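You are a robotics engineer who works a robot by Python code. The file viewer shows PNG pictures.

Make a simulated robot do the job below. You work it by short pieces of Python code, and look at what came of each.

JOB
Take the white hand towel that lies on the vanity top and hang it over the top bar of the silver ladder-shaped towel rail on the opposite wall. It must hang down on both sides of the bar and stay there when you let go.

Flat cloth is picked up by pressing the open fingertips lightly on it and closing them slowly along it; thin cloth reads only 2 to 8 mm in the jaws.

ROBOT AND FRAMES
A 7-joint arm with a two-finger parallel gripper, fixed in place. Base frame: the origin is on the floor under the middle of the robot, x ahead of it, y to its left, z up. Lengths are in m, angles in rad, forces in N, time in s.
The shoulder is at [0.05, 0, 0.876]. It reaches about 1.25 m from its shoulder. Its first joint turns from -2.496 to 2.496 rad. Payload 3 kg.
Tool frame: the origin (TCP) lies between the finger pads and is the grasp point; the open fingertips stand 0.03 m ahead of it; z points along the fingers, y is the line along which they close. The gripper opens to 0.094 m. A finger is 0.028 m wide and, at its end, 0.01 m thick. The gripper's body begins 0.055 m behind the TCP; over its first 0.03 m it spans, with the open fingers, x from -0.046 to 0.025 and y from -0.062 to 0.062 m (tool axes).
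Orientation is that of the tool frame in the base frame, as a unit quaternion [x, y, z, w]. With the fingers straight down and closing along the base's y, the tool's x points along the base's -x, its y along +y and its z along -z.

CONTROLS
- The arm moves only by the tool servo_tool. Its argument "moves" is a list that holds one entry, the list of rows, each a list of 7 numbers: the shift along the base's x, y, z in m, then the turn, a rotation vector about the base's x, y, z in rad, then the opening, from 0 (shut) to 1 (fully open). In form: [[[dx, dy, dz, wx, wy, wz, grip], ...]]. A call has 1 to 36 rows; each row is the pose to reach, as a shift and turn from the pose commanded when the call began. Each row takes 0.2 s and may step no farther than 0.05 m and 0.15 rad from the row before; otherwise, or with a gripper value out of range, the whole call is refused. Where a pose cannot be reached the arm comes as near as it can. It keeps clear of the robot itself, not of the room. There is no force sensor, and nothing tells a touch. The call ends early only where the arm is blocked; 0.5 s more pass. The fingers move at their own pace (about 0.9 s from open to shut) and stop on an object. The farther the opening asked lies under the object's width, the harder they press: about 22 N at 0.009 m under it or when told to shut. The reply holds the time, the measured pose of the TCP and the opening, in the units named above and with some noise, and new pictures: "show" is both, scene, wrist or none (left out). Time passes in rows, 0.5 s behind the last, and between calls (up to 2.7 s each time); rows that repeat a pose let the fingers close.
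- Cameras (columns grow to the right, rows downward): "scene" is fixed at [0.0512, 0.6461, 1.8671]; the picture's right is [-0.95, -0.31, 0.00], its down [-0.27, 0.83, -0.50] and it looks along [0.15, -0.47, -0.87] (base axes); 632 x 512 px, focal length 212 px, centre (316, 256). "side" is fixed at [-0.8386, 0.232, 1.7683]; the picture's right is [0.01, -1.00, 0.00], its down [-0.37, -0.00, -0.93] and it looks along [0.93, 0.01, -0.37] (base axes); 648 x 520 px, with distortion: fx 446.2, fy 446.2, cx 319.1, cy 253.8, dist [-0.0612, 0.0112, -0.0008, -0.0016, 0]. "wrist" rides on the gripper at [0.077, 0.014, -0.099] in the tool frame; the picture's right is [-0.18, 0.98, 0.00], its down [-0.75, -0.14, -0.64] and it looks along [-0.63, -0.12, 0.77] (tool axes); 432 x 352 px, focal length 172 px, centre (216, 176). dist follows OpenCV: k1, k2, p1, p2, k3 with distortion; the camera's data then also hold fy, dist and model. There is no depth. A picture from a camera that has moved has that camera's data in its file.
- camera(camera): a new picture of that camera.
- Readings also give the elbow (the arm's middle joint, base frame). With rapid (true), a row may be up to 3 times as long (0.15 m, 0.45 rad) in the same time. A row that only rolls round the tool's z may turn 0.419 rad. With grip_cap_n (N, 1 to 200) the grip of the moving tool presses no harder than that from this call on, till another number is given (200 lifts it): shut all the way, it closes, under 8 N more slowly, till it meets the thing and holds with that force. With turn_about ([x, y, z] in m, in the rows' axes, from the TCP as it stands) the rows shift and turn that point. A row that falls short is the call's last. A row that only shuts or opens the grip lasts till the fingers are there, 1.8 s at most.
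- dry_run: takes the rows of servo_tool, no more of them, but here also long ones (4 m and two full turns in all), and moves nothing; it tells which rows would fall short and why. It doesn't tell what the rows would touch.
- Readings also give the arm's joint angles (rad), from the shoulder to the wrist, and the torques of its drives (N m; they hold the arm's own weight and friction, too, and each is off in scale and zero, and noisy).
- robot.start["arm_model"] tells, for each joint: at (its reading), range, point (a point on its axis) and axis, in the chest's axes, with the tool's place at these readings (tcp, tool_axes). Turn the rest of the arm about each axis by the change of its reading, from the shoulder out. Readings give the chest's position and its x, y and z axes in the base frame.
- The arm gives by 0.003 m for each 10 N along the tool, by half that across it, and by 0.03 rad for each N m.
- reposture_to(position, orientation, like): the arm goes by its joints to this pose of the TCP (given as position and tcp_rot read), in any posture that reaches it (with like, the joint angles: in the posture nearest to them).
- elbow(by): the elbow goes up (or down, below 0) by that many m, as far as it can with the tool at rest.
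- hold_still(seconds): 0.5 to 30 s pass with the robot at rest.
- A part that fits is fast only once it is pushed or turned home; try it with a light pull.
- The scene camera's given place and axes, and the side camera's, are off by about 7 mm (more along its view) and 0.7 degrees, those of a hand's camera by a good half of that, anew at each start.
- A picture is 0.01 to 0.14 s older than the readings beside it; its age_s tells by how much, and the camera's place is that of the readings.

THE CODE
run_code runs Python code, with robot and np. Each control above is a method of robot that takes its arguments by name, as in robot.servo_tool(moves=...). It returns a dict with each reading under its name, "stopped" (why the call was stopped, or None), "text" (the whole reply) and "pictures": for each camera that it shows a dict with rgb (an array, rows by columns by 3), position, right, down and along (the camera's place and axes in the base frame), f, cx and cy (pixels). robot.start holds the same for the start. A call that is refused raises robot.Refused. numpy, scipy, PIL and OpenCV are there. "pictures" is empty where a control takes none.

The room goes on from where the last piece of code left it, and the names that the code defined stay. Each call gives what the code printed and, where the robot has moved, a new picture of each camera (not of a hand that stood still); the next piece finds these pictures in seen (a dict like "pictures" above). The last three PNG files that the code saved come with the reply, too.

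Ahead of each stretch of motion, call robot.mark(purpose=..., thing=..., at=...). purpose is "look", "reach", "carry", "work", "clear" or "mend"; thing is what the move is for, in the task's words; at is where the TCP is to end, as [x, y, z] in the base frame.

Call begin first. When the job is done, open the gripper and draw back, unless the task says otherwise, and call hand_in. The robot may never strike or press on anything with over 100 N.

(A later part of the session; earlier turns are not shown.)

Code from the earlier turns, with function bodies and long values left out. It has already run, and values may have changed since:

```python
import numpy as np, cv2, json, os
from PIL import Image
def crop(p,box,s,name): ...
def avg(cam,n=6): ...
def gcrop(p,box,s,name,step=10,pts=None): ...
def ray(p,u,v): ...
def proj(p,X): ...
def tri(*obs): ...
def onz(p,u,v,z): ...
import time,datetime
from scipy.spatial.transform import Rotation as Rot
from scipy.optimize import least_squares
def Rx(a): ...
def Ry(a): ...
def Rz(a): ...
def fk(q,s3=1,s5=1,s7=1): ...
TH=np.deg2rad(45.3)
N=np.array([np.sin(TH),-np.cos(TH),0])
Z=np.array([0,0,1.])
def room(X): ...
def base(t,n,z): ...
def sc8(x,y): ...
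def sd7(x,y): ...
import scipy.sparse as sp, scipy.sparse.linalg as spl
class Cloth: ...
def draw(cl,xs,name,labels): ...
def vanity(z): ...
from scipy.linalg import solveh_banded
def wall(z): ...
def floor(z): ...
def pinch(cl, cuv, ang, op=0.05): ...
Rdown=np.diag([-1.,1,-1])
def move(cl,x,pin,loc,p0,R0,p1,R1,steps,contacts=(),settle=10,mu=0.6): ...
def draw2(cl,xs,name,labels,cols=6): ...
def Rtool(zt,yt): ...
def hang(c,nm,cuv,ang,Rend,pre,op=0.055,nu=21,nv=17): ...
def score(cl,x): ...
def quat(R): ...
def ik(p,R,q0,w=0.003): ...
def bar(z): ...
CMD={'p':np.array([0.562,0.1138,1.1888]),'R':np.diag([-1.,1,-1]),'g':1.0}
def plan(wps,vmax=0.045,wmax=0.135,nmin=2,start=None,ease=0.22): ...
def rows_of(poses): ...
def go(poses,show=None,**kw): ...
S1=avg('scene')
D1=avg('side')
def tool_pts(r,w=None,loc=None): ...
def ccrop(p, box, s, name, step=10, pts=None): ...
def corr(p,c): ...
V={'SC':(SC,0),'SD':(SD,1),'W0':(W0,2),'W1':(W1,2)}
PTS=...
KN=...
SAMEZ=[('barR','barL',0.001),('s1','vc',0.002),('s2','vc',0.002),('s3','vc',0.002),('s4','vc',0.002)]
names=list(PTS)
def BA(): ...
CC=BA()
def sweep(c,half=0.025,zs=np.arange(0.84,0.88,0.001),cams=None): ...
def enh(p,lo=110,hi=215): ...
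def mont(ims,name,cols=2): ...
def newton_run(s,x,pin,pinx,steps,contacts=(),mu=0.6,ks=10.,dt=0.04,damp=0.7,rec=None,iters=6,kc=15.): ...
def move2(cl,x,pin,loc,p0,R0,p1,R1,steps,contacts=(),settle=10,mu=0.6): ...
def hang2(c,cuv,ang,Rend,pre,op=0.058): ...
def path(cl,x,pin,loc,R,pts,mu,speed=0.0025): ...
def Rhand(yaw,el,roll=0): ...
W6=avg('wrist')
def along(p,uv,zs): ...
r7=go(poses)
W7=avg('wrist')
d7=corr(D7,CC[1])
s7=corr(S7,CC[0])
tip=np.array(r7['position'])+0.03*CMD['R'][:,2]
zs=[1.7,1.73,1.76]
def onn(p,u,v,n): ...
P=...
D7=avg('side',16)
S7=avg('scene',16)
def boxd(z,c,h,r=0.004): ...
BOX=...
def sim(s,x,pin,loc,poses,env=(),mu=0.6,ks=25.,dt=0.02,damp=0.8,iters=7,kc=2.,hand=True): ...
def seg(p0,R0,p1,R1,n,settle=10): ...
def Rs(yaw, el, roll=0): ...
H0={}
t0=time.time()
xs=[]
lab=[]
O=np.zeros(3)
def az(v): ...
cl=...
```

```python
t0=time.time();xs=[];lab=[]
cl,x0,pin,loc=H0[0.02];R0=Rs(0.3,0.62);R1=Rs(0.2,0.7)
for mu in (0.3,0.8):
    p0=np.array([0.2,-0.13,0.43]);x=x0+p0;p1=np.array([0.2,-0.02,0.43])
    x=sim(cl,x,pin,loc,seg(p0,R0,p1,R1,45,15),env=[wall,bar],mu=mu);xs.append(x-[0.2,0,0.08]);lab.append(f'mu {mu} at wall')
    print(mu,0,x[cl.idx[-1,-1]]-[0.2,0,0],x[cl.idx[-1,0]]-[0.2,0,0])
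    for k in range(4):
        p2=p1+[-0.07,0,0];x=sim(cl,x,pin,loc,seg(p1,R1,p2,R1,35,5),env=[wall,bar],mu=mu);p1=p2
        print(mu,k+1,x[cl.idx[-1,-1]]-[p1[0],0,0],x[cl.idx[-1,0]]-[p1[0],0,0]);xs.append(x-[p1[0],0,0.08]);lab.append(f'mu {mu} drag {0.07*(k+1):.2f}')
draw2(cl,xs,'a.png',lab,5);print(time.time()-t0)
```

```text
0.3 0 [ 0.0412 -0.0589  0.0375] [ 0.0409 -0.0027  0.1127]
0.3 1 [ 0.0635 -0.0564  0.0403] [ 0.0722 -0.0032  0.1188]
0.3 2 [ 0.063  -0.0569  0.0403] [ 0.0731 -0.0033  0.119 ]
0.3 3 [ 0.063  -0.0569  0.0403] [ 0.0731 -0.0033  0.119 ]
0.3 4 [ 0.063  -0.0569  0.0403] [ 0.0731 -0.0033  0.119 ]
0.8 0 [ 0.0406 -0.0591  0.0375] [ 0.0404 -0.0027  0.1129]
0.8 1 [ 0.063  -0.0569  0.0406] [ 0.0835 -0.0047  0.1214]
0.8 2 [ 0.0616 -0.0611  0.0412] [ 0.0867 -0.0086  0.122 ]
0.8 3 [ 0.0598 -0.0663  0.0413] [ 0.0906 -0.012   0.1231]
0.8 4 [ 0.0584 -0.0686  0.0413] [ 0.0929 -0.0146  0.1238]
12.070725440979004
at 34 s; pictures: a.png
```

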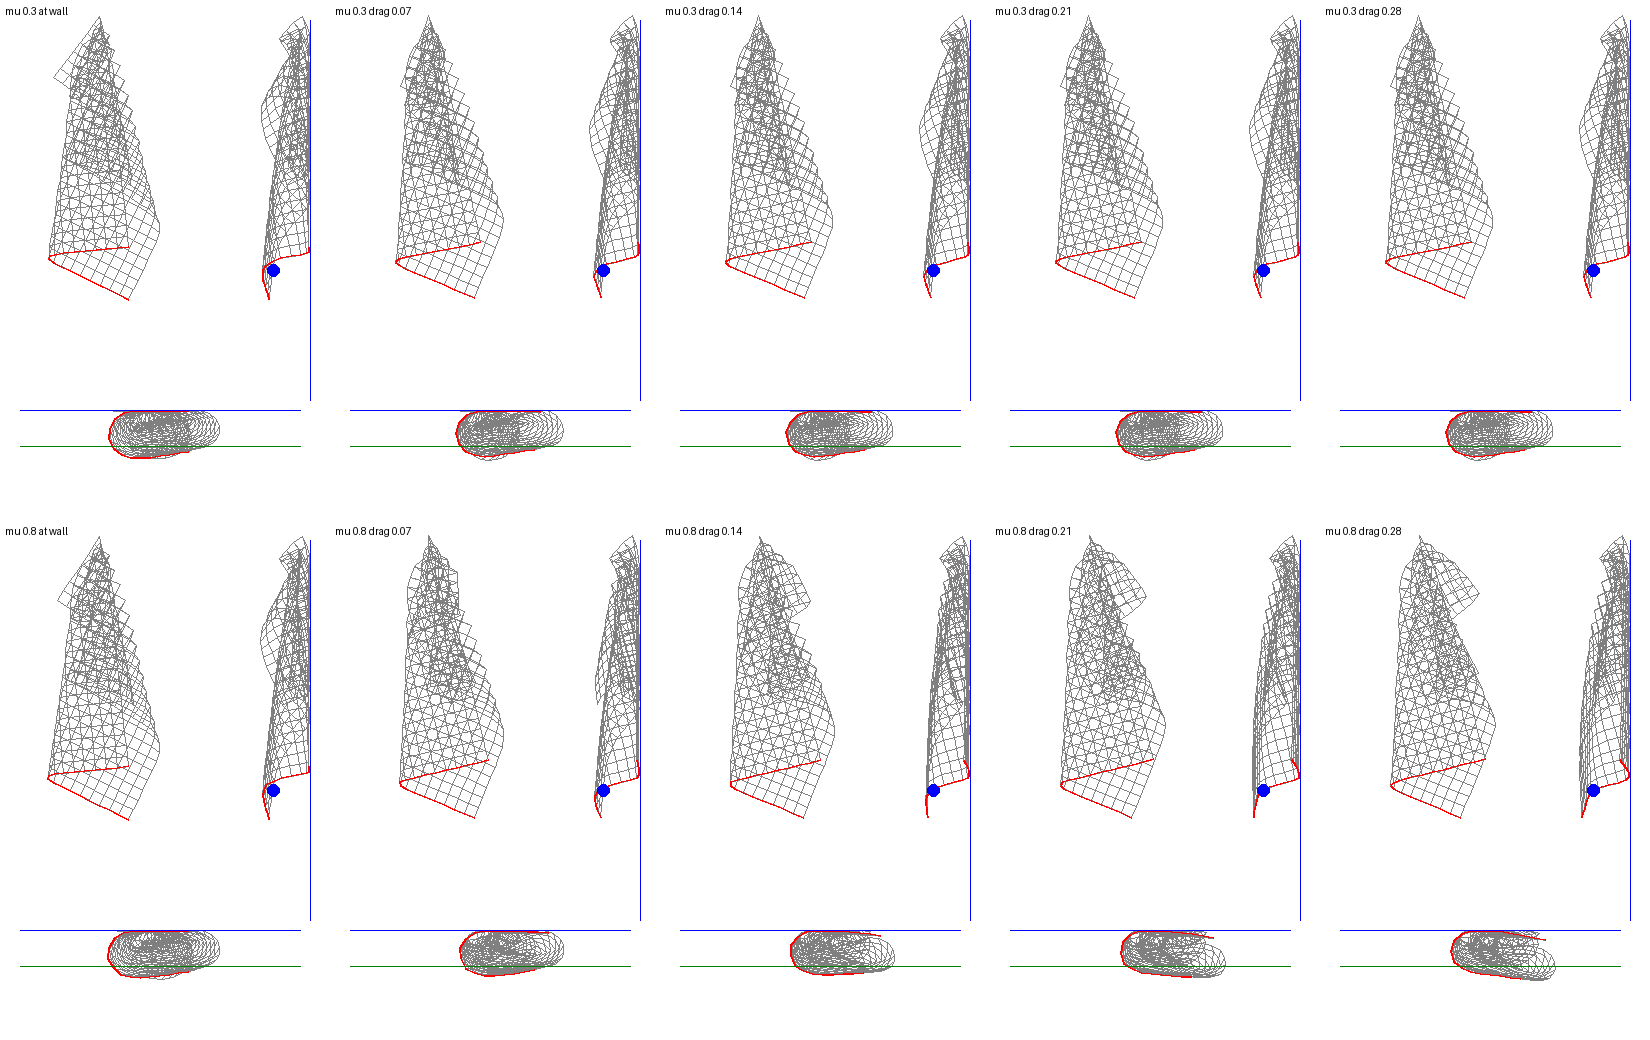

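```python
from scipy.ndimage import map_coordinates, gaussian_filter
V.update({'W7':(W7,2),'S1':(S1,0),'D1':(D1,1),'W6':(W6,2)})
PAR0=dict(th=0.0,nw=0.592,z0=1.488,dz=0.3,t0=0.049,dt=0.6,tw=0.79)
def frame(P):
    a=TH+P['th'];return np.array([np.cos(a),np.sin(a),0]),np.array([np.sin(a),-np.cos(a),0])
def line_pts(P,L,s):
    T_,N_=frame(P);s=np.asarray(s)[:,None]
    if L[0]=='h': return s*T_+P['nw']*N_+(P['z0']+L[1]*P['dz'])*Z
    if L[0]=='v': return (P['t0']+L[1]*P['dt'])*T_+P['nw']*N_+s*Z
    if L[0]=='d': return P['tw']*T_+s*N_+(P['z0']+L[1]*P['dz'])*Z
    if L[0]=='c': return P['tw']*T_+P['nw']*N_+s*Z
LINES=[(('h',k),np.arange(-0.55,0.78,0.015)) for k in range(-4,3)]+[(('v',j),np.arange(0.05,2.3,0.02)) for j in (0,)]+[(('d',k),np.arange(-0.9,-0.42,0.012)) for k in (-2,-1,0,1)]
def detect(vn,P,C,win=4):
    cam=corr(V[vn][0],C[V[vn][1]]);rgb=cam['rgb'].astype(float);g=gaussian_filter(rgb.mean(2),0.5);H,Wd=g.shape;out=[]
    sat=rgb.max(2)-rgb.min(2)
    for L,ss in LINES:
        X=line_pts(P,L,ss);dep=(X-cam['position'])@cam['along'];uv=proj(cam,X);uv2=proj(cam,line_pts(P,L,ss+0.002))
        ang=dep/np.linalg.norm(X-cam['position'],axis=1)
        for s,u,u2,d,a in zip(ss,uv,uv2,dep,ang):
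            if d<0.05 or a<0.45 or not(6<u[0]<Wd-6 and 6<u[1]<H-6): continue
            e=(u2-u)/np.linalg.norm(u2-u);nn=np.array([-e[1],e[0]]);o=np.arange(-win-3,win+3.01,0.25)
            Q=u-0.5+o[:,None,None]*nn+np.arange(-2,3)[None,:,None]*e
            pr=map_coordinates(g,[Q[...,1],Q[...,0]],order=1,mode='nearest').mean(1)
            if map_coordinates(sat,[Q[...,1],Q[...,0]],order=0,mode='nearest').max()>45 or pr.min()<60: continue
            resp=np.minimum(pr[:-16],pr[16:])-pr[8:-8];i=resp.argmax()
            if resp[i]<6 or i<2 or i>len(resp)-3 or abs(pr[0]-pr[-1])>14: continue
            out.append((vn,L,s,u+o[8+i]*nn))
    return out
def BA2(obs,P0_,C0):
    keys=list(P0_);X0=np.array([tri(*[(V[v][0],(u,w)) for v,u,w in PTS[n]])[0] for n in names])
    sig=np.r_[[.005,.005,.009,.008,.008,.008]*2,[.003,.003,.004,.005,.005,.005]];grp={}
    for vn,L,s,u in obs: grp.setdefault((vn,L),[]).append((s,*u))
    grp={k:np.array(v) for k,v in grp.items() if len(v)>=4}
    def f(z):
        C=z[:18].reshape(3,6);P=dict(zip(keys,z[18:18+len(keys)]));X=z[18+len(keys):].reshape(-1,3)
        cam={k:corr(p,C[i]) for k,(p,i) in V.items()};res=[z[:18]/sig]
        for i,n in enumerate(names):
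            for v,u,w in PTS[n]: res.append((proj(cam[v],X[i])[0]-(u,w))/0.7)
        for v,Pk,uv,s in KN: res.append((proj(cam[v],Pk)[0]-uv)/s)
        for a,b,s in SAMEZ: res.append([(X[names.index(a),2]-X[names.index(b),2])/s])
        res.append([(X[names.index('vc'),2]-0.85)/0.002])
        res.append((X[names.index('barR'),:2]-X[names.index('bar4'),:2])/0.001)
        for (vn,L),A in grp.items():
            u=proj(cam[vn],line_pts(P,L,A[:,0]));e=proj(cam[vn],line_pts(P,L,A[:,0]+0.002))-u;e/=np.linalg.norm(e,axis=1)[:,None]
            d=A[:,1:]-u;r=(d[:,0]*-e[:,1]+d[:,1]*e[:,0]);r=r/np.sqrt(1+(r/1.0)**2)**0.9
            res.append(r/0.5*np.sqrt(3/len(A)))
        res.append([(P['dt']-0.6)/0.01]);return np.concatenate(res)
    s=least_squares(f,np.r_[C0.ravel(),[P0_[k] for k in keys],X0.ravel()]);sd=np.sqrt(np.diag(np.linalg.inv(s.jac.T@s.jac)))
    P=dict(zip(keys,s.x[18:18+len(keys)]));print({k:(round(v,4),round(sd[18+i],4)) for i,(k,v) in enumerate(P.items())})
    X=s.x[18+len(keys):].reshape(-1,3);print({n:room(X[i]) for i,n in enumerate(names) if n[:3] in('bar','tc','vc')});print({k:len(v) for k,v in grp.items()})
    return P,s.x[:18].reshape(3,6)
P,C=dict(PAR0),CC
for it,win in enumerate((4,2.5)):
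    obs=sum([detect(v,P,C,win) for v in ('S1','D1','W0','W7','W1','W2','W6')],[]);P,C=BA2(obs,P,C)
print(C)
ims=[]
for v in ('S1','D1','W0','W7'):
    cam=V[v][0];H,Wd=cam['rgb'].shape[:2];ims.append(ccrop(cam,(0,0,Wd,H),1,None,100,[o[3] for o in obs if o[0]==v]))
mont(ims,'a.png')
```

```text
{'th': (np.float64(-0.0037), np.float64(0.0033)), 'nw': (np.float64(0.6033), np.float64(0.0023)), 'z0': (np.float64(1.4836), np.float64(0.0014)), 'dz': (np.float64(0.2999), np.float64(0.0007)), 't0': (np.float64(0.0493), np.float64(0.0027)), 'dt': (np.float64(0.6), np.float64(0.01)), 'tw': (np.float64(0.7892), np.float64(0.0019))}
{'vc': array([ 0.7842, -0.4001,  0.8509]), 'tc': array([0.0469, 0.6009, 1.484 ]), 'barR': array([0.1574, 0.548 , 1.5189]), 'barL': array([0.5964, 0.5501, 1.5185]), 'bar3': array([0.1576, 0.5409, 1.144 ]), 'bar4': array([0.1575, 0.5479, 1.0218])}
{('S1', ('h', -4)): 8, ('S1', ('h', -3)): 11, ('S1', ('h', -2)): 44, ('S1', ('h', -1)): 48, ('S1', ('h', 0)): 52, ('S1', ('v', 0)): 78, ('S1', ('d', -1)): 7, ('D1', ('h', -4)): 15, ('D1', ('h', -3)): 43, ('D1', ('h', -2)): 58, ('D1', ('h', -1)): 35, ('D1', ('h', 0)): 29, ('D1', ('h', 1)): 58, ('D1', ('v', 0)): 79, ('D1', ('d', -1)): 16, ('D1', ('d', 0)): 14, ('D1', ('d', 1)): 8, ('W0', ('h', -3)): 5, ('W0', ('h', -2)): 9, ('W0', ('v', 0)): 27, ('W1', ('d', -2)): 6, ('W2', ('d', -2)): 4}
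{'th': (np.float64(-0.0041), np.float64(0.0029)), 'nw': (np.float64(0.6025), np.float64(0.0023)), 'z0': (np.float64(1.4839), np.float64(0.0012)), 'dz': (np.float64(0.2998), np.float64(0.0007)), 't0': (np.float64(0.0496), np.float64(0.0024)), 'dt': (np.float64(0.6), np.float64(0.01)), 'tw': (np.float64(0.7889), np.float64(0.0018))}
{'vc': array([ 0.7847, -0.3999,  0.8509]), 'tc': array([0.0468, 0.6002, 1.4843]), 'barR': array([0.1573, 0.5474, 1.5192]), 'barL': array([0.5963, 0.5499, 1.5188]), 'bar3': array([0.1576, 0.5405, 1.1444]), 'bar4': array([0.1574, 0.5473, 1.0222])}
{('S1', ('h', -4)): 9, ('S1', ('h', -3)): 12, ('S1', ('h', -2)): 45, ('S1', ('h', -1)): 52, ('S1', ('h', 0)): 52, ('S1', ('v', 0)): 80, ('S1', ('d', -1)): 8, ('D1', ('h', -4)): 15, ('D1', ('h', -3)): 44, ('D1', ('h', -2)): 56, ('D1', ('h', -1)): 30, ('D1', ('h', 0)): 29, ('D1', ('h', 1)): 56, ('D1', ('v', 0)): 83, ('D1', ('d', -2)): 7, ('D1', ('d', -1)): 17, ('D1', ('d', 0)): 14, ('D1', ('d', 1)): 8, ('W0', ('h', -3)): 4, ('W0', ('h', -2)): 9, ('W0', ('v', 0)): 18, ('W7', ('h', 2)): 9, ('W1', ('d', -2)): 7, ('W2', ('d', -2)): 5}
[[ 0.004  -0.0005 -0.002   0.0066 -0.0045 -0.003 ]
 [ 0.0018  0.0021  0.0006 -0.0043 -0.001  -0.0005]
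 [-0.0012  0.0029 -0.0013 -0.0038 -0.0039 -0.0015]]
at 34 s; pictures: a.png
```

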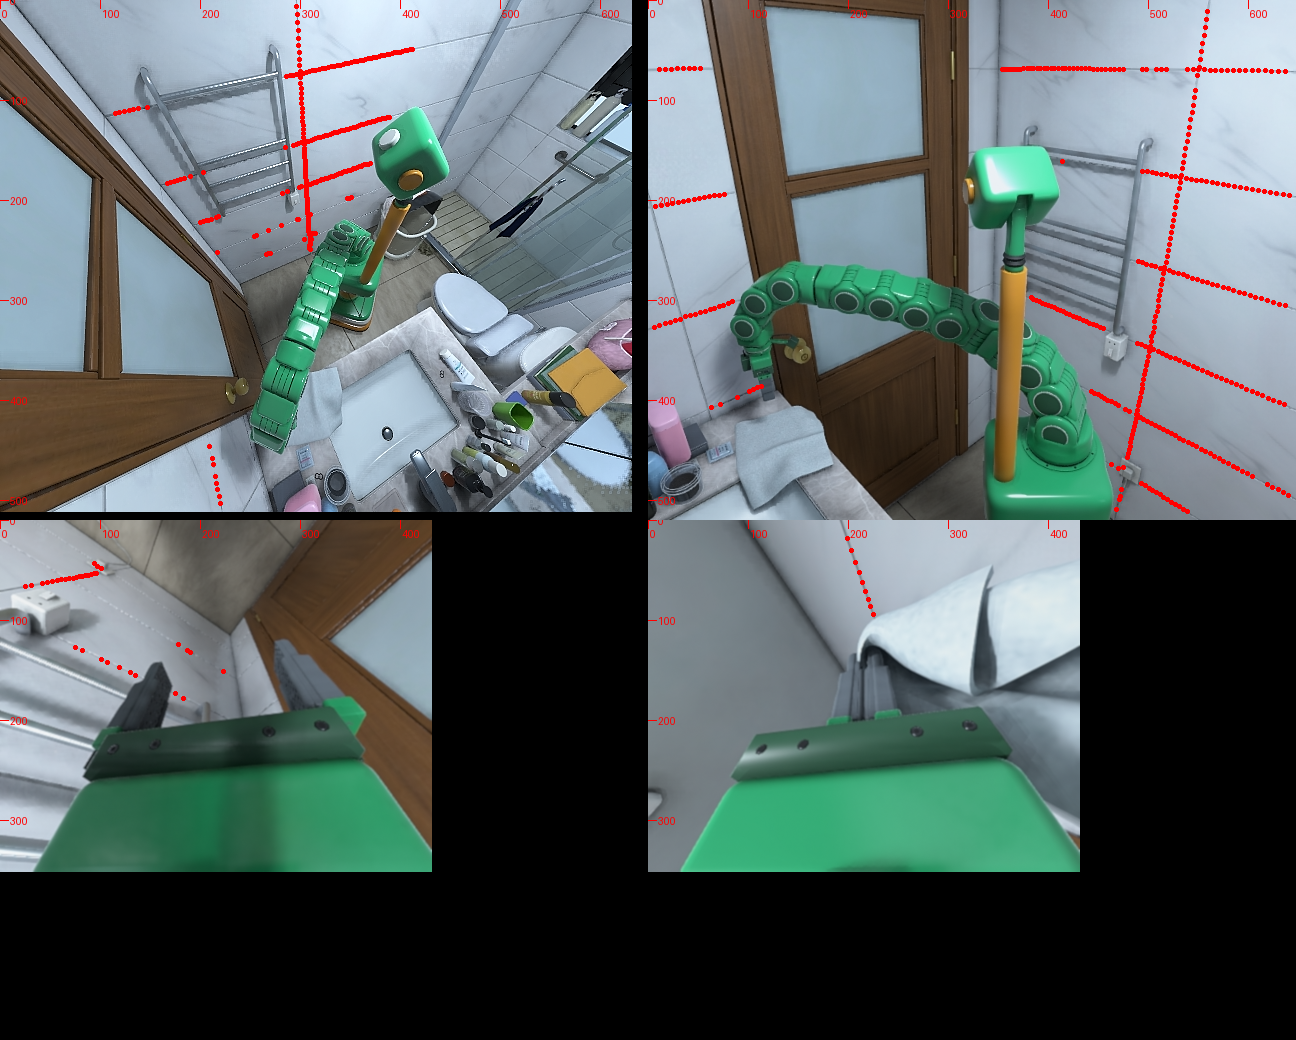

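```python
CC=C;GAP=0.054;NW=0.603;ZB=1.519;NB=0.5485
d7=corr(D7,CC[1]);s7=corr(S7,CC[0])
for uv,zs in [((201,83),[1.57,1.58,1.59,1.6,1.61]),((172,53),[1.64,1.65,1.66,1.67]),((218,10),[1.72,1.73,1.74])]:
    P_=np.array([onz(s7,*uv,z) for z in zs]);print(room(P_)-room(tip),np.linalg.norm(P_-tip,axis=1),proj(d7,P_))
# start shapes like the real one: pull marker points into place, then let go
def matched(c,ks=60.):
    cl=Cloth(Lu=0.42,Lv=0.28,c=c,nu=29,nv=19);_,x,pin,loc=H0[0.02];x=x*[1,1,0.95];R0=Rs(0.3,0.62);O=np.zeros(3)
    ex=np.array([cl.idx[-1,-1],cl.idx[-1,0],cl.idx[-1,10]]);tg=np.array([[-0.06,-0.04,-0.365],[0.025,0.06,-0.28],[-0.10,0.02,-0.305]])
    for u in np.linspace(0.1,1,10):
        if u==0.1: st=x[ex].copy()
        x=sim(cl,x,np.r_[pin,ex],np.r_[loc,(st+(tg-st)*u)@R0],seg(O,R0,O,R0,1,3),dt=0.04,damp=0.5,ks=ks)
    x=sim(cl,x,pin,loc,seg(O,R0,O,R0,1,60),dt=0.04,damp=0.6,ks=ks)
    return cl,x,pin,loc
t0=time.time();H1={};xs=[];lab=[]
for c in (0.02,0.025,0.03,0.035):
    H1[c]=cl,x,pin,loc=matched(c);xs.append(x+[0,-0.1,0.33]);lab.append(f'c {c}')
    print(c,'B_lower',x[cl.idx[-1,-1]],'D_lower',x[cl.idx[-1,0]],'B_top',x[cl.idx[0,-1]],'D_top',x[cl.idx[0,0]],x.min(0),x.max(0))
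draw2(cl,xs,'a.png',lab,4);print(time.time()-t0)
```

```text
[[ 0.0594  0.0299 -0.3913]
 [ 0.0608  0.0007 -0.3813]
 [ 0.0622 -0.0285 -0.3713]
 [ 0.0636 -0.0578 -0.3613]
 [ 0.065  -0.087  -0.3513]] [0.3969 0.3861 0.3776 0.3714 0.3677] [[395.3848 138.3645]
 [389.7518 135.9763]
 [383.9392 133.5155]
 [377.9387 130.9787]
 [371.7413 128.3628]]
[[ 0.103   0.0536 -0.3213]
 [ 0.1029  0.0144 -0.3113]
 [ 0.1028 -0.0248 -0.3013]
 [ 0.1028 -0.064  -0.2913]] [0.3417 0.3282 0.3194 0.3155] [[390.151  114.7644]
 [382.9797 112.2447]
 [375.5033 109.6237]
 [367.7029 106.8956]]
[[-0.0428 -0.0175 -0.2413]
 [-0.0331 -0.073  -0.2313]
 [-0.0234 -0.1284 -0.2213]] [0.2457 0.2448 0.257 ] [[417.105   91.1292]
 [403.4585  87.6928]
 [389.0364  84.0846]]
0.02 B_lower [ 0.0441 -0.0223 -0.3776] D_lower [ 0.0151  0.0566 -0.2974] B_top [ 0.0367  0.0403 -0.2243] D_top [-0.04    0.0597 -0.0703] [-0.0722 -0.0509 -0.3776] [0.0775 0.0847 0.0132]
0.025 B_lower [ 0.0171  0.0139 -0.3803] D_lower [-0.0143  0.0788 -0.2934] B_top [ 0.0004 -0.0061 -0.2293] D_top [-0.0151  0.0765 -0.0646] [-0.0772 -0.0497 -0.3803] [0.1048 0.0788 0.0132]
0.03 B_lower [ 0.0215  0.0043 -0.3798] D_lower [-0.0379  0.0897 -0.2893] B_top [ 0.0151 -0.0111 -0.2286] D_top [-0.018   0.0754 -0.0653] [-0.0881 -0.0452 -0.3798] [0.1161 0.0897 0.0131]
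0.035 B_lower [ 0.0224  0.0037 -0.3792] D_lower [-0.0709  0.0932 -0.2853] B_top [ 0.031  -0.0178 -0.2278] D_top [-0.0267  0.0509 -0.0826] [-0.1002 -0.0434 -0.3792] [0.1207 0.0932 0.0098]
12.488616228103638
at 34 s; pictures: a.png
```

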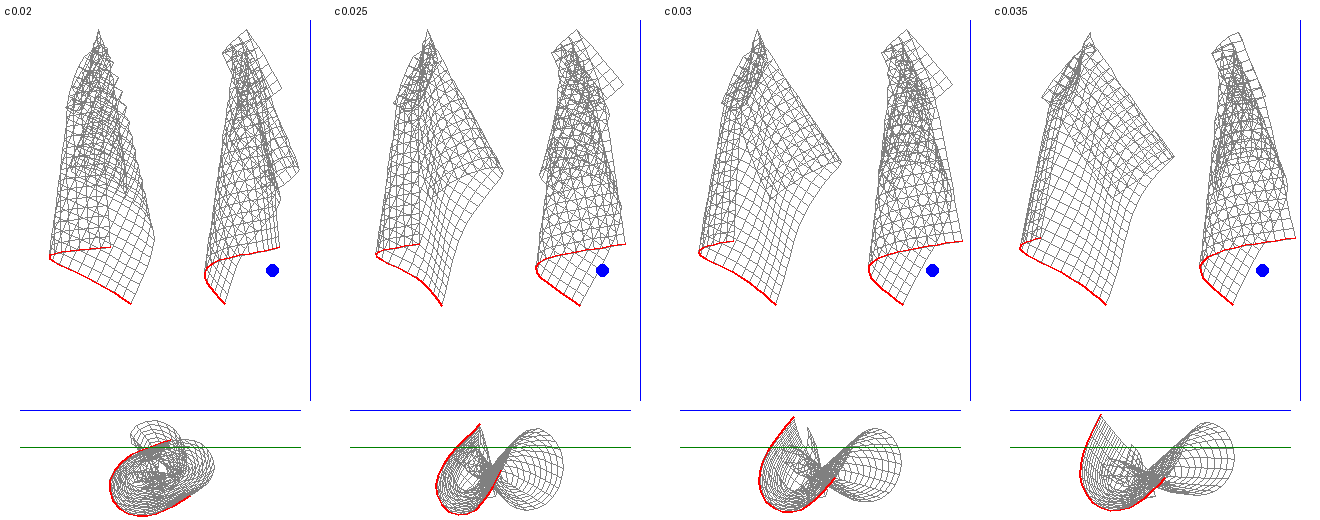

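```python
def follow(rows,p0,dt,tail=0.8,tau=0.085):
    P=np.vstack([p0,rows]);tk=np.arange(len(P))*0.2;ts=np.arange(0,tk[-1]+tail,dt)
    A=np.stack([np.interp(ts,tk,P[:,k]) for k in range(3)],1);a=p0.copy();b=p0.copy();out=[]
    for u in A: a=a+(u-a)*(1-np.exp(-dt/tau));b=b+(a-b)*(1-np.exp(-dt/tau));out.append(b.copy())
    return ts,np.array(out)
def dyn(state,R,rows,p0,env,mu=0.6,drag=0.6,dt=0.008,tail=0.8,hand=False):
    cl,x,pin,loc=state;ts,Pth=follow(np.array(rows,float),np.array(p0,float),dt,tail);tr=[]
    class Rec:
        def __iter__(s):
            for p in Pth: yield (p,R)
    # run in one go, recording through the contact callback
    xs=[];x=x+p0
    n=cl.n;hist=[]
    def gen():
        for p in Pth: yield p,R
    x,hist=sim2(cl,x,pin,loc,gen(),env=env,mu=mu,ks=60.,dt=dt,damp=1-drag*dt,iters=3,hand=hand)
    return ts,Pth,np.array(hist)
def sim2(s,x,pin,loc,poses,env=(),mu=0.6,ks=25.,dt=0.02,damp=0.8,iters=7,kc=2.,hand=False):
    n=s.n;M=s.m/9.81/dt**2;v=np.zeros_like(x);ev=5e-5;Qd,low,bw,lin=s.pre;I=np.eye(3);k2=kc/0.002;hist=[]
    for p,R in poses:
        W=np.zeros(n);px=np.zeros_like(x)
        if len(pin): W[pin]=200;px[pin]=p+loc@R.T
        cs=list(env);y=x+damp*v;y[:,2]-=9.81*dt*dt;fr=[]
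        for f in cs:
            d,nr=f(x);fr.append((np.minimum(0.5*k2*np.maximum(-d,0)**2,0.01)*mu,I-nr[:,:,None]*nr[:,None,:]))
        def eg(z,hess=False):
            d=s.D@z;l=np.linalg.norm(d,axis=1);Qz=s.Q@z
            e=0.5*np.sum(M[:,None]*(z-y)**2)+0.5*ks*np.sum((l-s.l0)**2)+0.5*np.sum(z*Qz)+0.5*np.sum(W[:,None]*(z-px)**2)
            g=M[:,None]*(z-y)+ks*s.D.T@(d*(1-s.l0/l)[:,None])+Qz+W[:,None]*(z-px);Hd=(M+W)[:,None,None]*I
            for f,(lam,P) in zip(cs,fr):
                dd,nr=f(z);pp=np.maximum(-dd,0);e+=k2/6*np.sum(pp**3);g=g-0.5*k2*(pp*pp)[:,None]*nr
                u=np.einsum('nij,nj->ni',P,z-x);un=np.sqrt(np.sum(u*u,1)+ev**2);e+=np.sum(lam*un);g=g+(lam/un)[:,None]*u
                if hess: Hd=Hd+(k2*pp)[:,None,None]*nr[:,:,None]*nr[:,None,:]+(lam/un)[:,None,None]*P
            if not hess: return e
            u=d/l[:,None];uu=u[:,:,None]*u[:,None,:];He=ks*(uu+np.maximum(1-s.l0/l,0)[:,None,None]*(I-uu))
            return e,g,np.bincount(lin,np.concatenate([He.ravel(),He.ravel(),-He.ravel(),-He.ravel(),Hd.ravel(),Qd])[low],bw*3*n).reshape(bw,3*n)
        z=x+damp*v
        for it in range(iters):
            e,g,ab=eg(z,True);dz=-solveh_banded(ab,g.ravel(),lower=True,check_finite=False).reshape(-1,3);st=min(1,0.005/abs(dz).max())
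            while st>0.005 and eg(z+st*dz)>e: st*=0.5
            z=z+st*dz
            if abs(dz).max()<2e-5: break
        v=z-x;x=z;hist.append(x)
    return x,hist
ST={}
for c,yw in [(0.02,0),(0.02,-1.2),(0.03,-1.3)]:
    cl,x,pin,loc=H1[c];ST[c,yw]=((cl,x@Rz(yw).T,pin,loc),Rz(yw)@Rs(0.3,0.62));print(c,yw,(x@Rz(yw).T)[[cl.idx[-1,-1],cl.idx[-1,0]]])
t0=time.time();p0=np.array([0,-0.179,0.442])
for key,(st,R) in ST.items():
    for nr in (4,3,2):
        rows=[p0+np.array([0.04,0.156,0])*(k+1)/nr for k in range(nr)]
        ts,Pth,h=dyn(st,R,rows,p0,[wall],tail=1.0);cl=st[0]
        k=np.arange(int((nr*0.2-0.1)/0.008),len(ts),12)
        if key==(0.02,0): print('t-end',np.round(ts[k]-nr*0.2,2),'\n hand',np.round(Pth[k,1],3))
        print(key,nr,'tip',np.round(h[k,cl.idx[-1,-1],1],3),'| edge min',np.round(h[k][:,cl.idx[-1],1].min(1),3))
print(time.time()-t0)
```

```text
0.02 0 [[ 0.0441 -0.0223 -0.3776]
 [ 0.0151  0.0566 -0.2974]]
0.02 -1.2 [[-0.0048 -0.0492 -0.3776]
 [ 0.0583  0.0064 -0.2974]]
0.03 -1.3 [[ 0.0098 -0.0196 -0.3798]
 [ 0.0763  0.0605 -0.2893]]
t-end [-0.1  -0.01  0.09  0.18  0.28  0.38  0.47  0.57  0.66  0.76  0.86  0.95] 
 hand [-0.075 -0.056 -0.04  -0.03  -0.026 -0.024 -0.023 -0.023 -0.023 -0.023
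 -0.023 -0.023]
(0.02, 0) 4 tip [-0.094 -0.06  -0.033 -0.019 -0.038 -0.055 -0.062 -0.061 -0.052 -0.046
 -0.04  -0.038] | edge min [-0.114 -0.09  -0.074 -0.054 -0.046 -0.056 -0.074 -0.085 -0.085 -0.075
 -0.06  -0.05 ]
t-end [-0.1  -0.01  0.09  0.18  0.28  0.38  0.47  0.57  0.66  0.76  0.86  0.95] 
 hand [-0.092 -0.067 -0.045 -0.033 -0.027 -0.025 -0.024 -0.023 -0.023 -0.023
 -0.023 -0.023]
(0.02, 0) 3 tip [-0.157 -0.112 -0.062 -0.009 -0.002 -0.021 -0.055 -0.086 -0.083 -0.067
 -0.049 -0.026] | edge min [-0.17  -0.125 -0.079 -0.032 -0.035 -0.046 -0.078 -0.101 -0.103 -0.087
 -0.065 -0.05 ]
t-end [-0.1  -0.01  0.09  0.18  0.28  0.38  0.47  0.57  0.66  0.76  0.86  0.95] 
 hand [-0.122 -0.087 -0.056 -0.037 -0.029 -0.025 -0.024 -0.023 -0.023 -0.023
 -0.023 -0.023]
(0.02, 0) 2 tip [-0.203 -0.183 -0.138 -0.075 -0.001 -0.005 -0.015 -0.066 -0.099 -0.096
 -0.084 -0.059] | edge min [-0.224 -0.195 -0.149 -0.084 -0.023 -0.039 -0.059 -0.096 -0.115 -0.115
 -0.095 -0.07 ]
(0.02, -1.2) 4 tip [-0.128 -0.095 -0.06  -0.042 -0.052 -0.076 -0.093 -0.092 -0.085 -0.079
 -0.079 -0.078] | edge min [-0.128 -0.095 -0.06  -0.053 -0.066 -0.082 -0.094 -0.092 -0.085 -0.079
 -0.079 -0.083]
(0.02, -1.2) 3 tip [-0.184 -0.142 -0.097 -0.041 -0.015 -0.035 -0.075 -0.097 -0.109 -0.1
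 -0.088 -0.075] | edge min [-0.184 -0.142 -0.097 -0.041 -0.052 -0.067 -0.079 -0.097 -0.109 -0.1
 -0.088 -0.086]
(0.02, -1.2) 2 tip [-0.226 -0.205 -0.161 -0.099 -0.031 -0.008 -0.029 -0.077 -0.1   -0.11
 -0.107 -0.099] | edge min [-0.226 -0.205 -0.161 -0.099 -0.041 -0.053 -0.062 -0.077 -0.1   -0.11
 -0.107 -0.099]
(0.03, -1.3) 4 tip [-0.093 -0.053 -0.041 -0.055 -0.07  -0.082 -0.087 -0.082 -0.079 -0.078
 -0.073 -0.069] | edge min [-0.093 -0.053 -0.052 -0.061 -0.07  -0.082 -0.087 -0.082 -0.079 -0.078
 -0.073 -0.069]
(0.03, -1.3) 3 tip [-0.157 -0.113 -0.058 -0.022 -0.034 -0.059 -0.078 -0.093 -0.1   -0.098
 -0.09  -0.075] | edge min [-0.157 -0.113 -0.058 -0.049 -0.056 -0.061 -0.078 -0.093 -0.1   -0.098
 -0.09  -0.075]
(0.03, -1.3) 2 tip [-0.203 -0.185 -0.138 -0.068 -0.013 -0.019 -0.034 -0.076 -0.1   -0.122
 -0.121 -0.105] | edge min [-0.203 -0.185 -0.138 -0.068 -0.049 -0.051 -0.052 -0.076 -0.1   -0.122
 -0.121 -0.105]
20.45736312866211
at 34 s; pictures: none, as the robot has not moved
```

```python
def behind(cl,x):
    a,b=x[cl.E[:,0]],x[cl.E[:,1]];m=(a[:,2]*b[:,2]<0);u=a[m,2]/(a[m,2]-b[m,2]);y=a[m,1]+u*(b[m,1]-a[m,1])
    return round(float((y>-GAP).mean()),2) if m.any() else -1, round(float(cl.m[x[:,2]<0].sum()/cl.m.sum()),2)
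t0=time.time();xs=[];lab=[];RES={}
for key,(st,R) in ST.items():
    cl=st[0]
    for nr,vd in ((3,0.05),(2,0.07)):
        o=[]
        for zc in (0.425,0.405,0.385):
            rows=[p0+np.array([0.04,0.156,zc-0.442])*(k+1)/nr for k in range(nr)];z=zc
            while z>0.17: z=max(z-vd,0.17);rows.append(np.array([0.04,-0.023,z]))
            ts,Pth,h=dyn(st,R,rows,p0,[wall,bar],tail=0.7);o.append(behind(cl,h[-1]));RES[key,nr,zc]=h[-1]
            if zc==0.405: xs.append(h[-1]);lab.append(f'{key} {nr} {zc}')
        print(key,nr,o)
draw2(cl,xs,'a.png',lab,6);print(time.time()-t0)
Image.open('a.png').resize((1584,416),Image.LANCZOS).save('a.png')
```

```text
(0.02, 0) 3 [(0.68, 0.4), (0.74, 0.34), (0.79, 0.43)]
(0.02, 0) 2 [(1.0, 0.46), (1.0, 0.46), (0.96, 0.36)]
(0.02, -1.2) 3 [(0.75, 0.42), (0.77, 0.43), (0.68, 0.44)]
(0.02, -1.2) 2 [(0.68, 0.37), (1.0, 0.38), (1.0, 0.45)]
(0.03, -1.3) 3 [(0.41, 0.42), (0.44, 0.42), (0.61, 0.45)]
(0.03, -1.3) 2 [(0.47, 0.42), (0.44, 0.43), (0.61, 0.41)]
65.23254227638245
at 34 s; pictures: a.png
```

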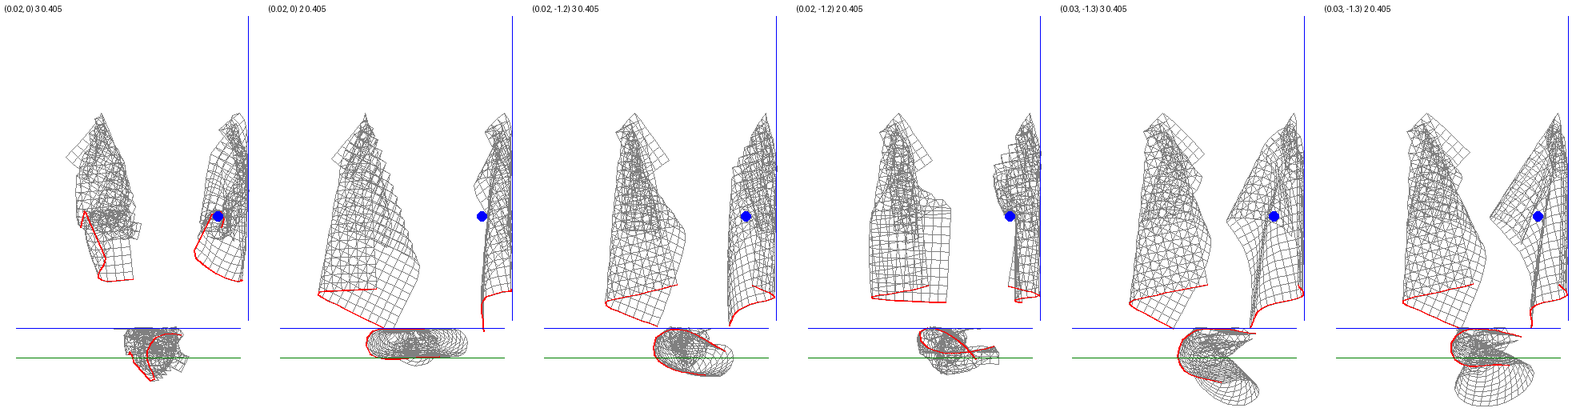

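```python
def dyn(state,R,rows,p0,env,mu=0.6,drag=0.6,dt=0.005,tail=0.6,tau=0.085):
    cl,x,pin,loc=state;ts,Pth=follow(np.array(rows,float),np.array(p0,float),dt,tail,tau)
    x,hist=sim2(cl,x+p0,pin,loc,((p,R) for p in Pth),env=env,mu=mu,ks=100.,dt=dt,damp=1-drag*dt,iters=3,kc=40.)
    return ts,Pth,np.array(hist)
def trial(key,ys,zs,**kw):
    st,R=ST[key];rows=[[0.04*min(1,(y-p0[1])/0.156),y,z] for y,z in zip(ys,zs)]
    ts,Pth,h=dyn(st,R,rows,p0,[wall,bar],**kw);cl=st[0];tp=h[:,cl.idx[-1,-1]]
    i=np.argmax(tp[:,2]<0.0);j=np.argmax(tp[:,1]>-GAP)
    return behind(cl,h[-1]),'tip y at bar level',round(float(tp[i,1]),3),'tip z at crossing',round(float(tp[j,2]),3),h[-1]
t0=time.time();xs=[];lab=[]
ys=[-0.101,-0.023,-0.023,-0.023,-0.023]
for key in ST:
    for zc in (0.44,0.42,0.40):
        o=trial(key,ys,[(0.442+zc)/2,zc,zc-0.06,zc-0.15,zc-0.2]);print(key,zc,o[:-1]);xs.append(o[-1]);lab.append(f'{key} {zc}')
draw2(ST[key][0][0],xs,'a.png',lab,5);print(time.time()-t0)
```

```text
(0.02, 0) 0.44 ((0.56, 0.08), 'tip y at bar level', -0.005, 'tip z at crossing', 0.044)
(0.02, 0) 0.42 ((1.0, 0.28), 'tip y at bar level', -0.006, 'tip z at crossing', 0.026)
(0.02, 0) 0.4 ((1.0, 0.33), 'tip y at bar level', -0.028, 'tip z at crossing', 0.013)
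(0.02, -1.2) 0.44 ((0.38, 0.11), 'tip y at bar level', -0.003, 'tip z at crossing', 0.032)
(0.02, -1.2) 0.42 ((0.35, 0.19), 'tip y at bar level', -0.002, 'tip z at crossing', 0.013)
(0.02, -1.2) 0.4 ((0.67, 0.25), 'tip y at bar level', -0.07, 'tip z at crossing', 0.02)
(0.03, -1.3) 0.44 ((1.0, 0.19), 'tip y at bar level', -0.026, 'tip z at crossing', 0.042)
(0.03, -1.3) 0.42 ((0.59, 0.02), 'tip y at bar level', -0.02, 'tip z at crossing', 0.024)
(0.03, -1.3) 0.4 ((0.88, 0.32), 'tip y at bar level', -0.041, 'tip z at crossing', 0.02)
40.11859750747681
at 34 s; pictures: a.png
```

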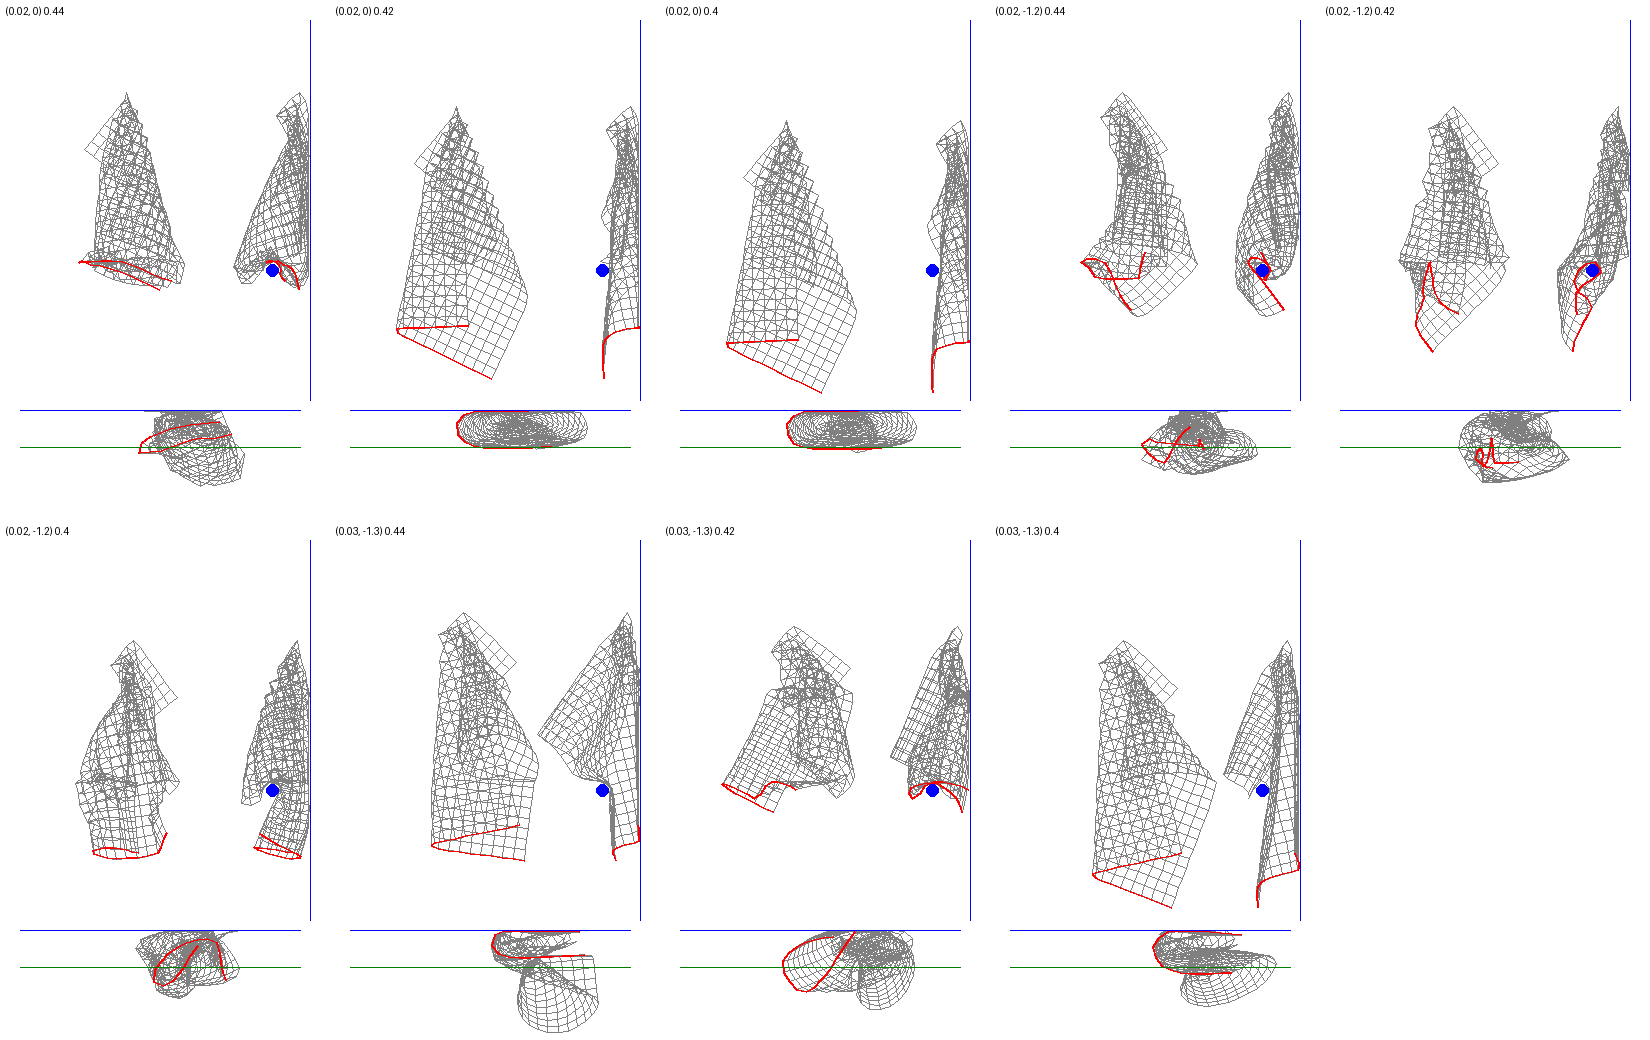

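```python
t0=time.time()
for key in ST:
    for zc,d in ((0.41,(0.09,0.18,0.21)),(0.40,(0.08,0.16,0.2)),(0.39,(0.05,0.14,0.19)),(0.38,(0.05,0.14,0.18)),(0.365,(0.04,0.12,0.165))):
        o=trial(key,ys,[(0.442+zc)/2,zc]+[zc-k for k in d]);print(key,zc,d,o[:-1])
print(time.time()-t0)
def tippose(t,n,z,el,yaw=0.3,g=0,roll=0):
    R=Rhand(yaw,el,roll);return (base(t,n,z)-0.03*R[:,2],R,g)
zc=ZB+0.388
poses=[tippose(0.368,0.502,(1.961+zc)/2,0.62),tippose(0.345,0.579,zc,0.62),tippose(0.345,0.579,zc-0.06,0.55),tippose(0.345,0.579,zc-0.145,0.43),tippose(0.345,0.578,zc-0.185,0.36)]
print(robot.dry_run(moves=[rows_of(poses)])['text'])
q=np.array(r7['joint angles'])
for p,R,g in poses:
    q,e1,e2=ik(p,R,q);pts=room(fk(q)[2]);print(room(p),q,round(e1,4),'n of links',pts[5:,1])
    L=np.array([[x,y,z] for x in(-0.014,0.014) for y in(-0.014,0.014) for z in(0.03,)]+[[x,y,-0.055] for x in(-0.046,0.025) for y in(-0.062,0.062)]+[[0.095,0.03,-0.08]])
    print('   nearest to wall',np.round(NW-room(p+L@R.T)[:,1],3))
```

```text
(0.02, 0) 0.41 (0.09, 0.18, 0.21) ((1.0, 0.34), 'tip y at bar level', -0.037, 'tip z at crossing', 0.013)
(0.02, 0) 0.4 (0.08, 0.16, 0.2) ((1.0, 0.34), 'tip y at bar level', -0.038, 'tip z at crossing', 0.012)
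(0.02, 0) 0.39 (0.05, 0.14, 0.19) ((1.0, 0.34), 'tip y at bar level', -0.035, 'tip z at crossing', 0.013)
(0.02, 0) 0.38 (0.05, 0.14, 0.18) ((1.0, 0.34), 'tip y at bar level', -0.078, 'tip z at crossing', 0.013)
(0.02, 0) 0.365 (0.04, 0.12, 0.165) ((0.98, 0.25), 'tip y at bar level', -0.112, 'tip z at crossing', 0.065)
(0.02, -1.2) 0.41 (0.09, 0.18, 0.21) ((0.89, 0.29), 'tip y at bar level', -0.076, 'tip z at crossing', 0.017)
(0.02, -1.2) 0.4 (0.08, 0.16, 0.2) ((0.94, 0.28), 'tip y at bar level', -0.087, 'tip z at crossing', 0.03)
(0.02, -1.2) 0.39 (0.05, 0.14, 0.19) ((0.82, 0.1), 'tip y at bar level', -0.08, 'tip z at crossing', 0.018)
(0.02, -1.2) 0.38 (0.05, 0.14, 0.18) ((0.94, 0.28), 'tip y at bar level', -0.098, 'tip z at crossing', 0.031)
(0.02, -1.2) 0.365 (0.04, 0.12, 0.165) ((1.0, 0.15), 'tip y at bar level', -0.125, 'tip z at crossing', 0.029)
(0.03, -1.3) 0.41 (0.09, 0.18, 0.21) ((1.0, 0.31), 'tip y at bar level', -0.041, 'tip z at crossing', 0.02)
(0.03, -1.3) 0.4 (0.08, 0.16, 0.2) ((0.88, 0.32), 'tip y at bar level', -0.041, 'tip z at crossing', 0.021)
(0.03, -1.3) 0.39 (0.05, 0.14, 0.19) ((0.88, 0.32), 'tip y at bar level', -0.042, 'tip z at crossing', 0.028)
(0.03, -1.3) 0.38 (0.05, 0.14, 0.18) ((0.88, 0.32), 'tip y at bar level', -0.081, 'tip z at crossing', 0.07)
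(0.03, -1.3) 0.365 (0.04, 0.12, 0.165) ((0.8, 0.3), 'tip y at bar level', -0.114, 'tip z at crossing', 0.044)
63.078540325164795
every row is in reach
[0.3608 0.4787 1.9166] [ 0.6247  0.0623 -0.1932  0.0903 -0.3978  0.1448 -0.8563] 0.0 n of links [0.0872 0.1035 0.1268 0.1569 0.1936 0.2245 0.2712 0.3271 0.3737 0.4787]
   nearest to wall [0.113 0.097 0.105 0.089 0.215 0.146 0.194 0.125 0.142]
[0.3378 0.5557 1.8896] [ 0.7079  0.0792 -0.1898  0.1079 -0.3998  0.0935 -0.8086] 0.0 n of links [0.1076 0.1318 0.1642 0.2043 0.2518 0.2918 0.3452 0.4041 0.4507 0.5557]
   nearest to wall [0.036 0.02  0.028 0.012 0.138 0.069 0.117 0.048 0.065]
[0.3374 0.5546 1.8313] [ 0.7797  0.0129 -0.2392  0.2062 -0.3293  0.0327 -0.6955] 0.0 n of links [0.0477 0.0673 0.1027 0.1524 0.2145 0.2668 0.3305 0.3957 0.4446 0.5546]
   nearest to wall [0.035 0.021 0.027 0.013 0.138 0.076 0.117 0.055 0.071]
[0.3369 0.5529 1.7495] [ 0.6972 -0.0327 -0.2619  0.299  -0.3117 -0.0059 -0.6765] 0.0 n of links [-0.0003  0.0138  0.051   0.1081  0.18    0.2405  0.3122  0.3836  0.4357
  0.553 ]
   nearest to wall [0.034 0.023 0.025 0.014 0.136 0.087 0.115 0.066 0.079]
[0.3367 0.5512 1.7114] [ 0.6286 -0.0446 -0.2591  0.3319 -0.3271 -0.0087 -0.6878] 0.0 n of links [-0.0152 -0.0037  0.0336  0.0925  0.1668  0.2293  0.3032  0.3768  0.4305
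  0.5512]
   nearest to wall [0.034 0.024 0.026 0.016 0.135 0.094 0.114 0.073 0.085]
at 34 s; pictures: scene, wrist, side
```

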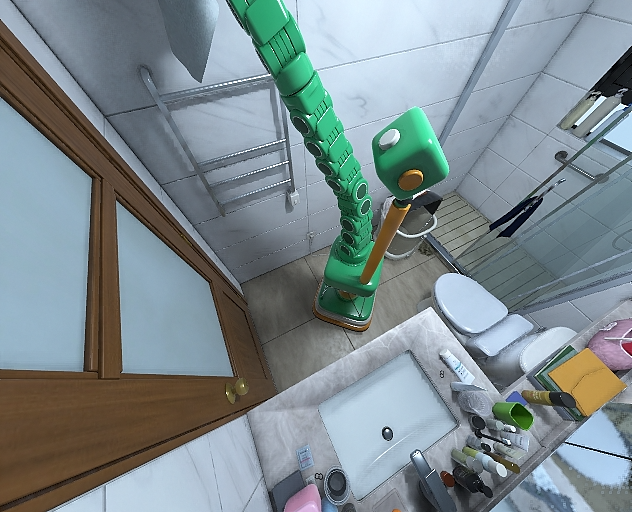

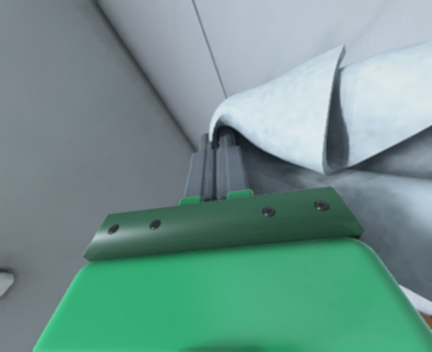

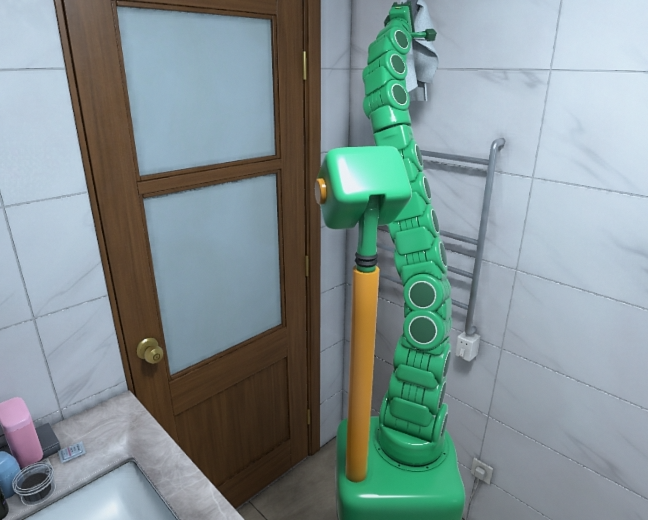

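```python
zc=ZB+0.40
poses=[tippose(0.366,0.500,(1.961+zc)/2,0.57),tippose(0.342,0.577,zc,0.55),tippose(0.342,0.577,zc-0.085,0.38),tippose(0.342,0.577,zc-0.17,0.21),tippose(0.342,0.577,zc-0.2,0.16)]
q=np.array(r7['joint angles'])
for p,R,g in poses:
    q,e1,e2=ik(p,R,q);print(q,round(e1,4))
d=robot.dry_run(moves=[rows_of(poses)])['text'];print(d)
if d.startswith('every row'):
    robot.mark(purpose='carry',thing='white hand towel',at=[float(v) for v in poses[-1][0]])
    r8=go(poses,rapid=True)
    D8=avg('side');W8=avg('wrist');S8=avg('scene')
    ccrop(D8,(350,40,530,260),5,'a.png',10)
    ccrop(S8,(125,0,315,190),6,'b.png',10)
```

```text
[ 0.5438  0.0885 -0.1665  0.0473 -0.3519  0.1966 -1.0151] 0.0
[ 0.554   0.1159 -0.1337  0.0494 -0.3081  0.1671 -1.0931] 0.0
[ 0.5314  0.0304 -0.1461  0.1902 -0.2487  0.1178 -1.0574] 0.0
[ 0.4548 -0.0076 -0.1421  0.2635 -0.2223  0.1172 -1.087 ] 0.0
[ 0.4362 -0.0183 -0.1442  0.2867 -0.2145  0.1141 -1.0879] 0.0
every row is in reach
stopped None t 35.9 room [0.3339 0.5473 1.7142] err [ 0.0007 -0.0014 -0.    ] rot err [-0.006  -0.0076 -0.0002] w 0.0051
  q [0.389, -0.017, -0.129, 0.29, -0.356, 0.113, -0.991] tau [-2.05, -14.14, 1.98, -5.24, -0.61, -1.37, 0.15] elbow [0.1508 0.1005 1.5666]
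at 36 s; pictures: scene, wrist, side, a.png, b.png
```

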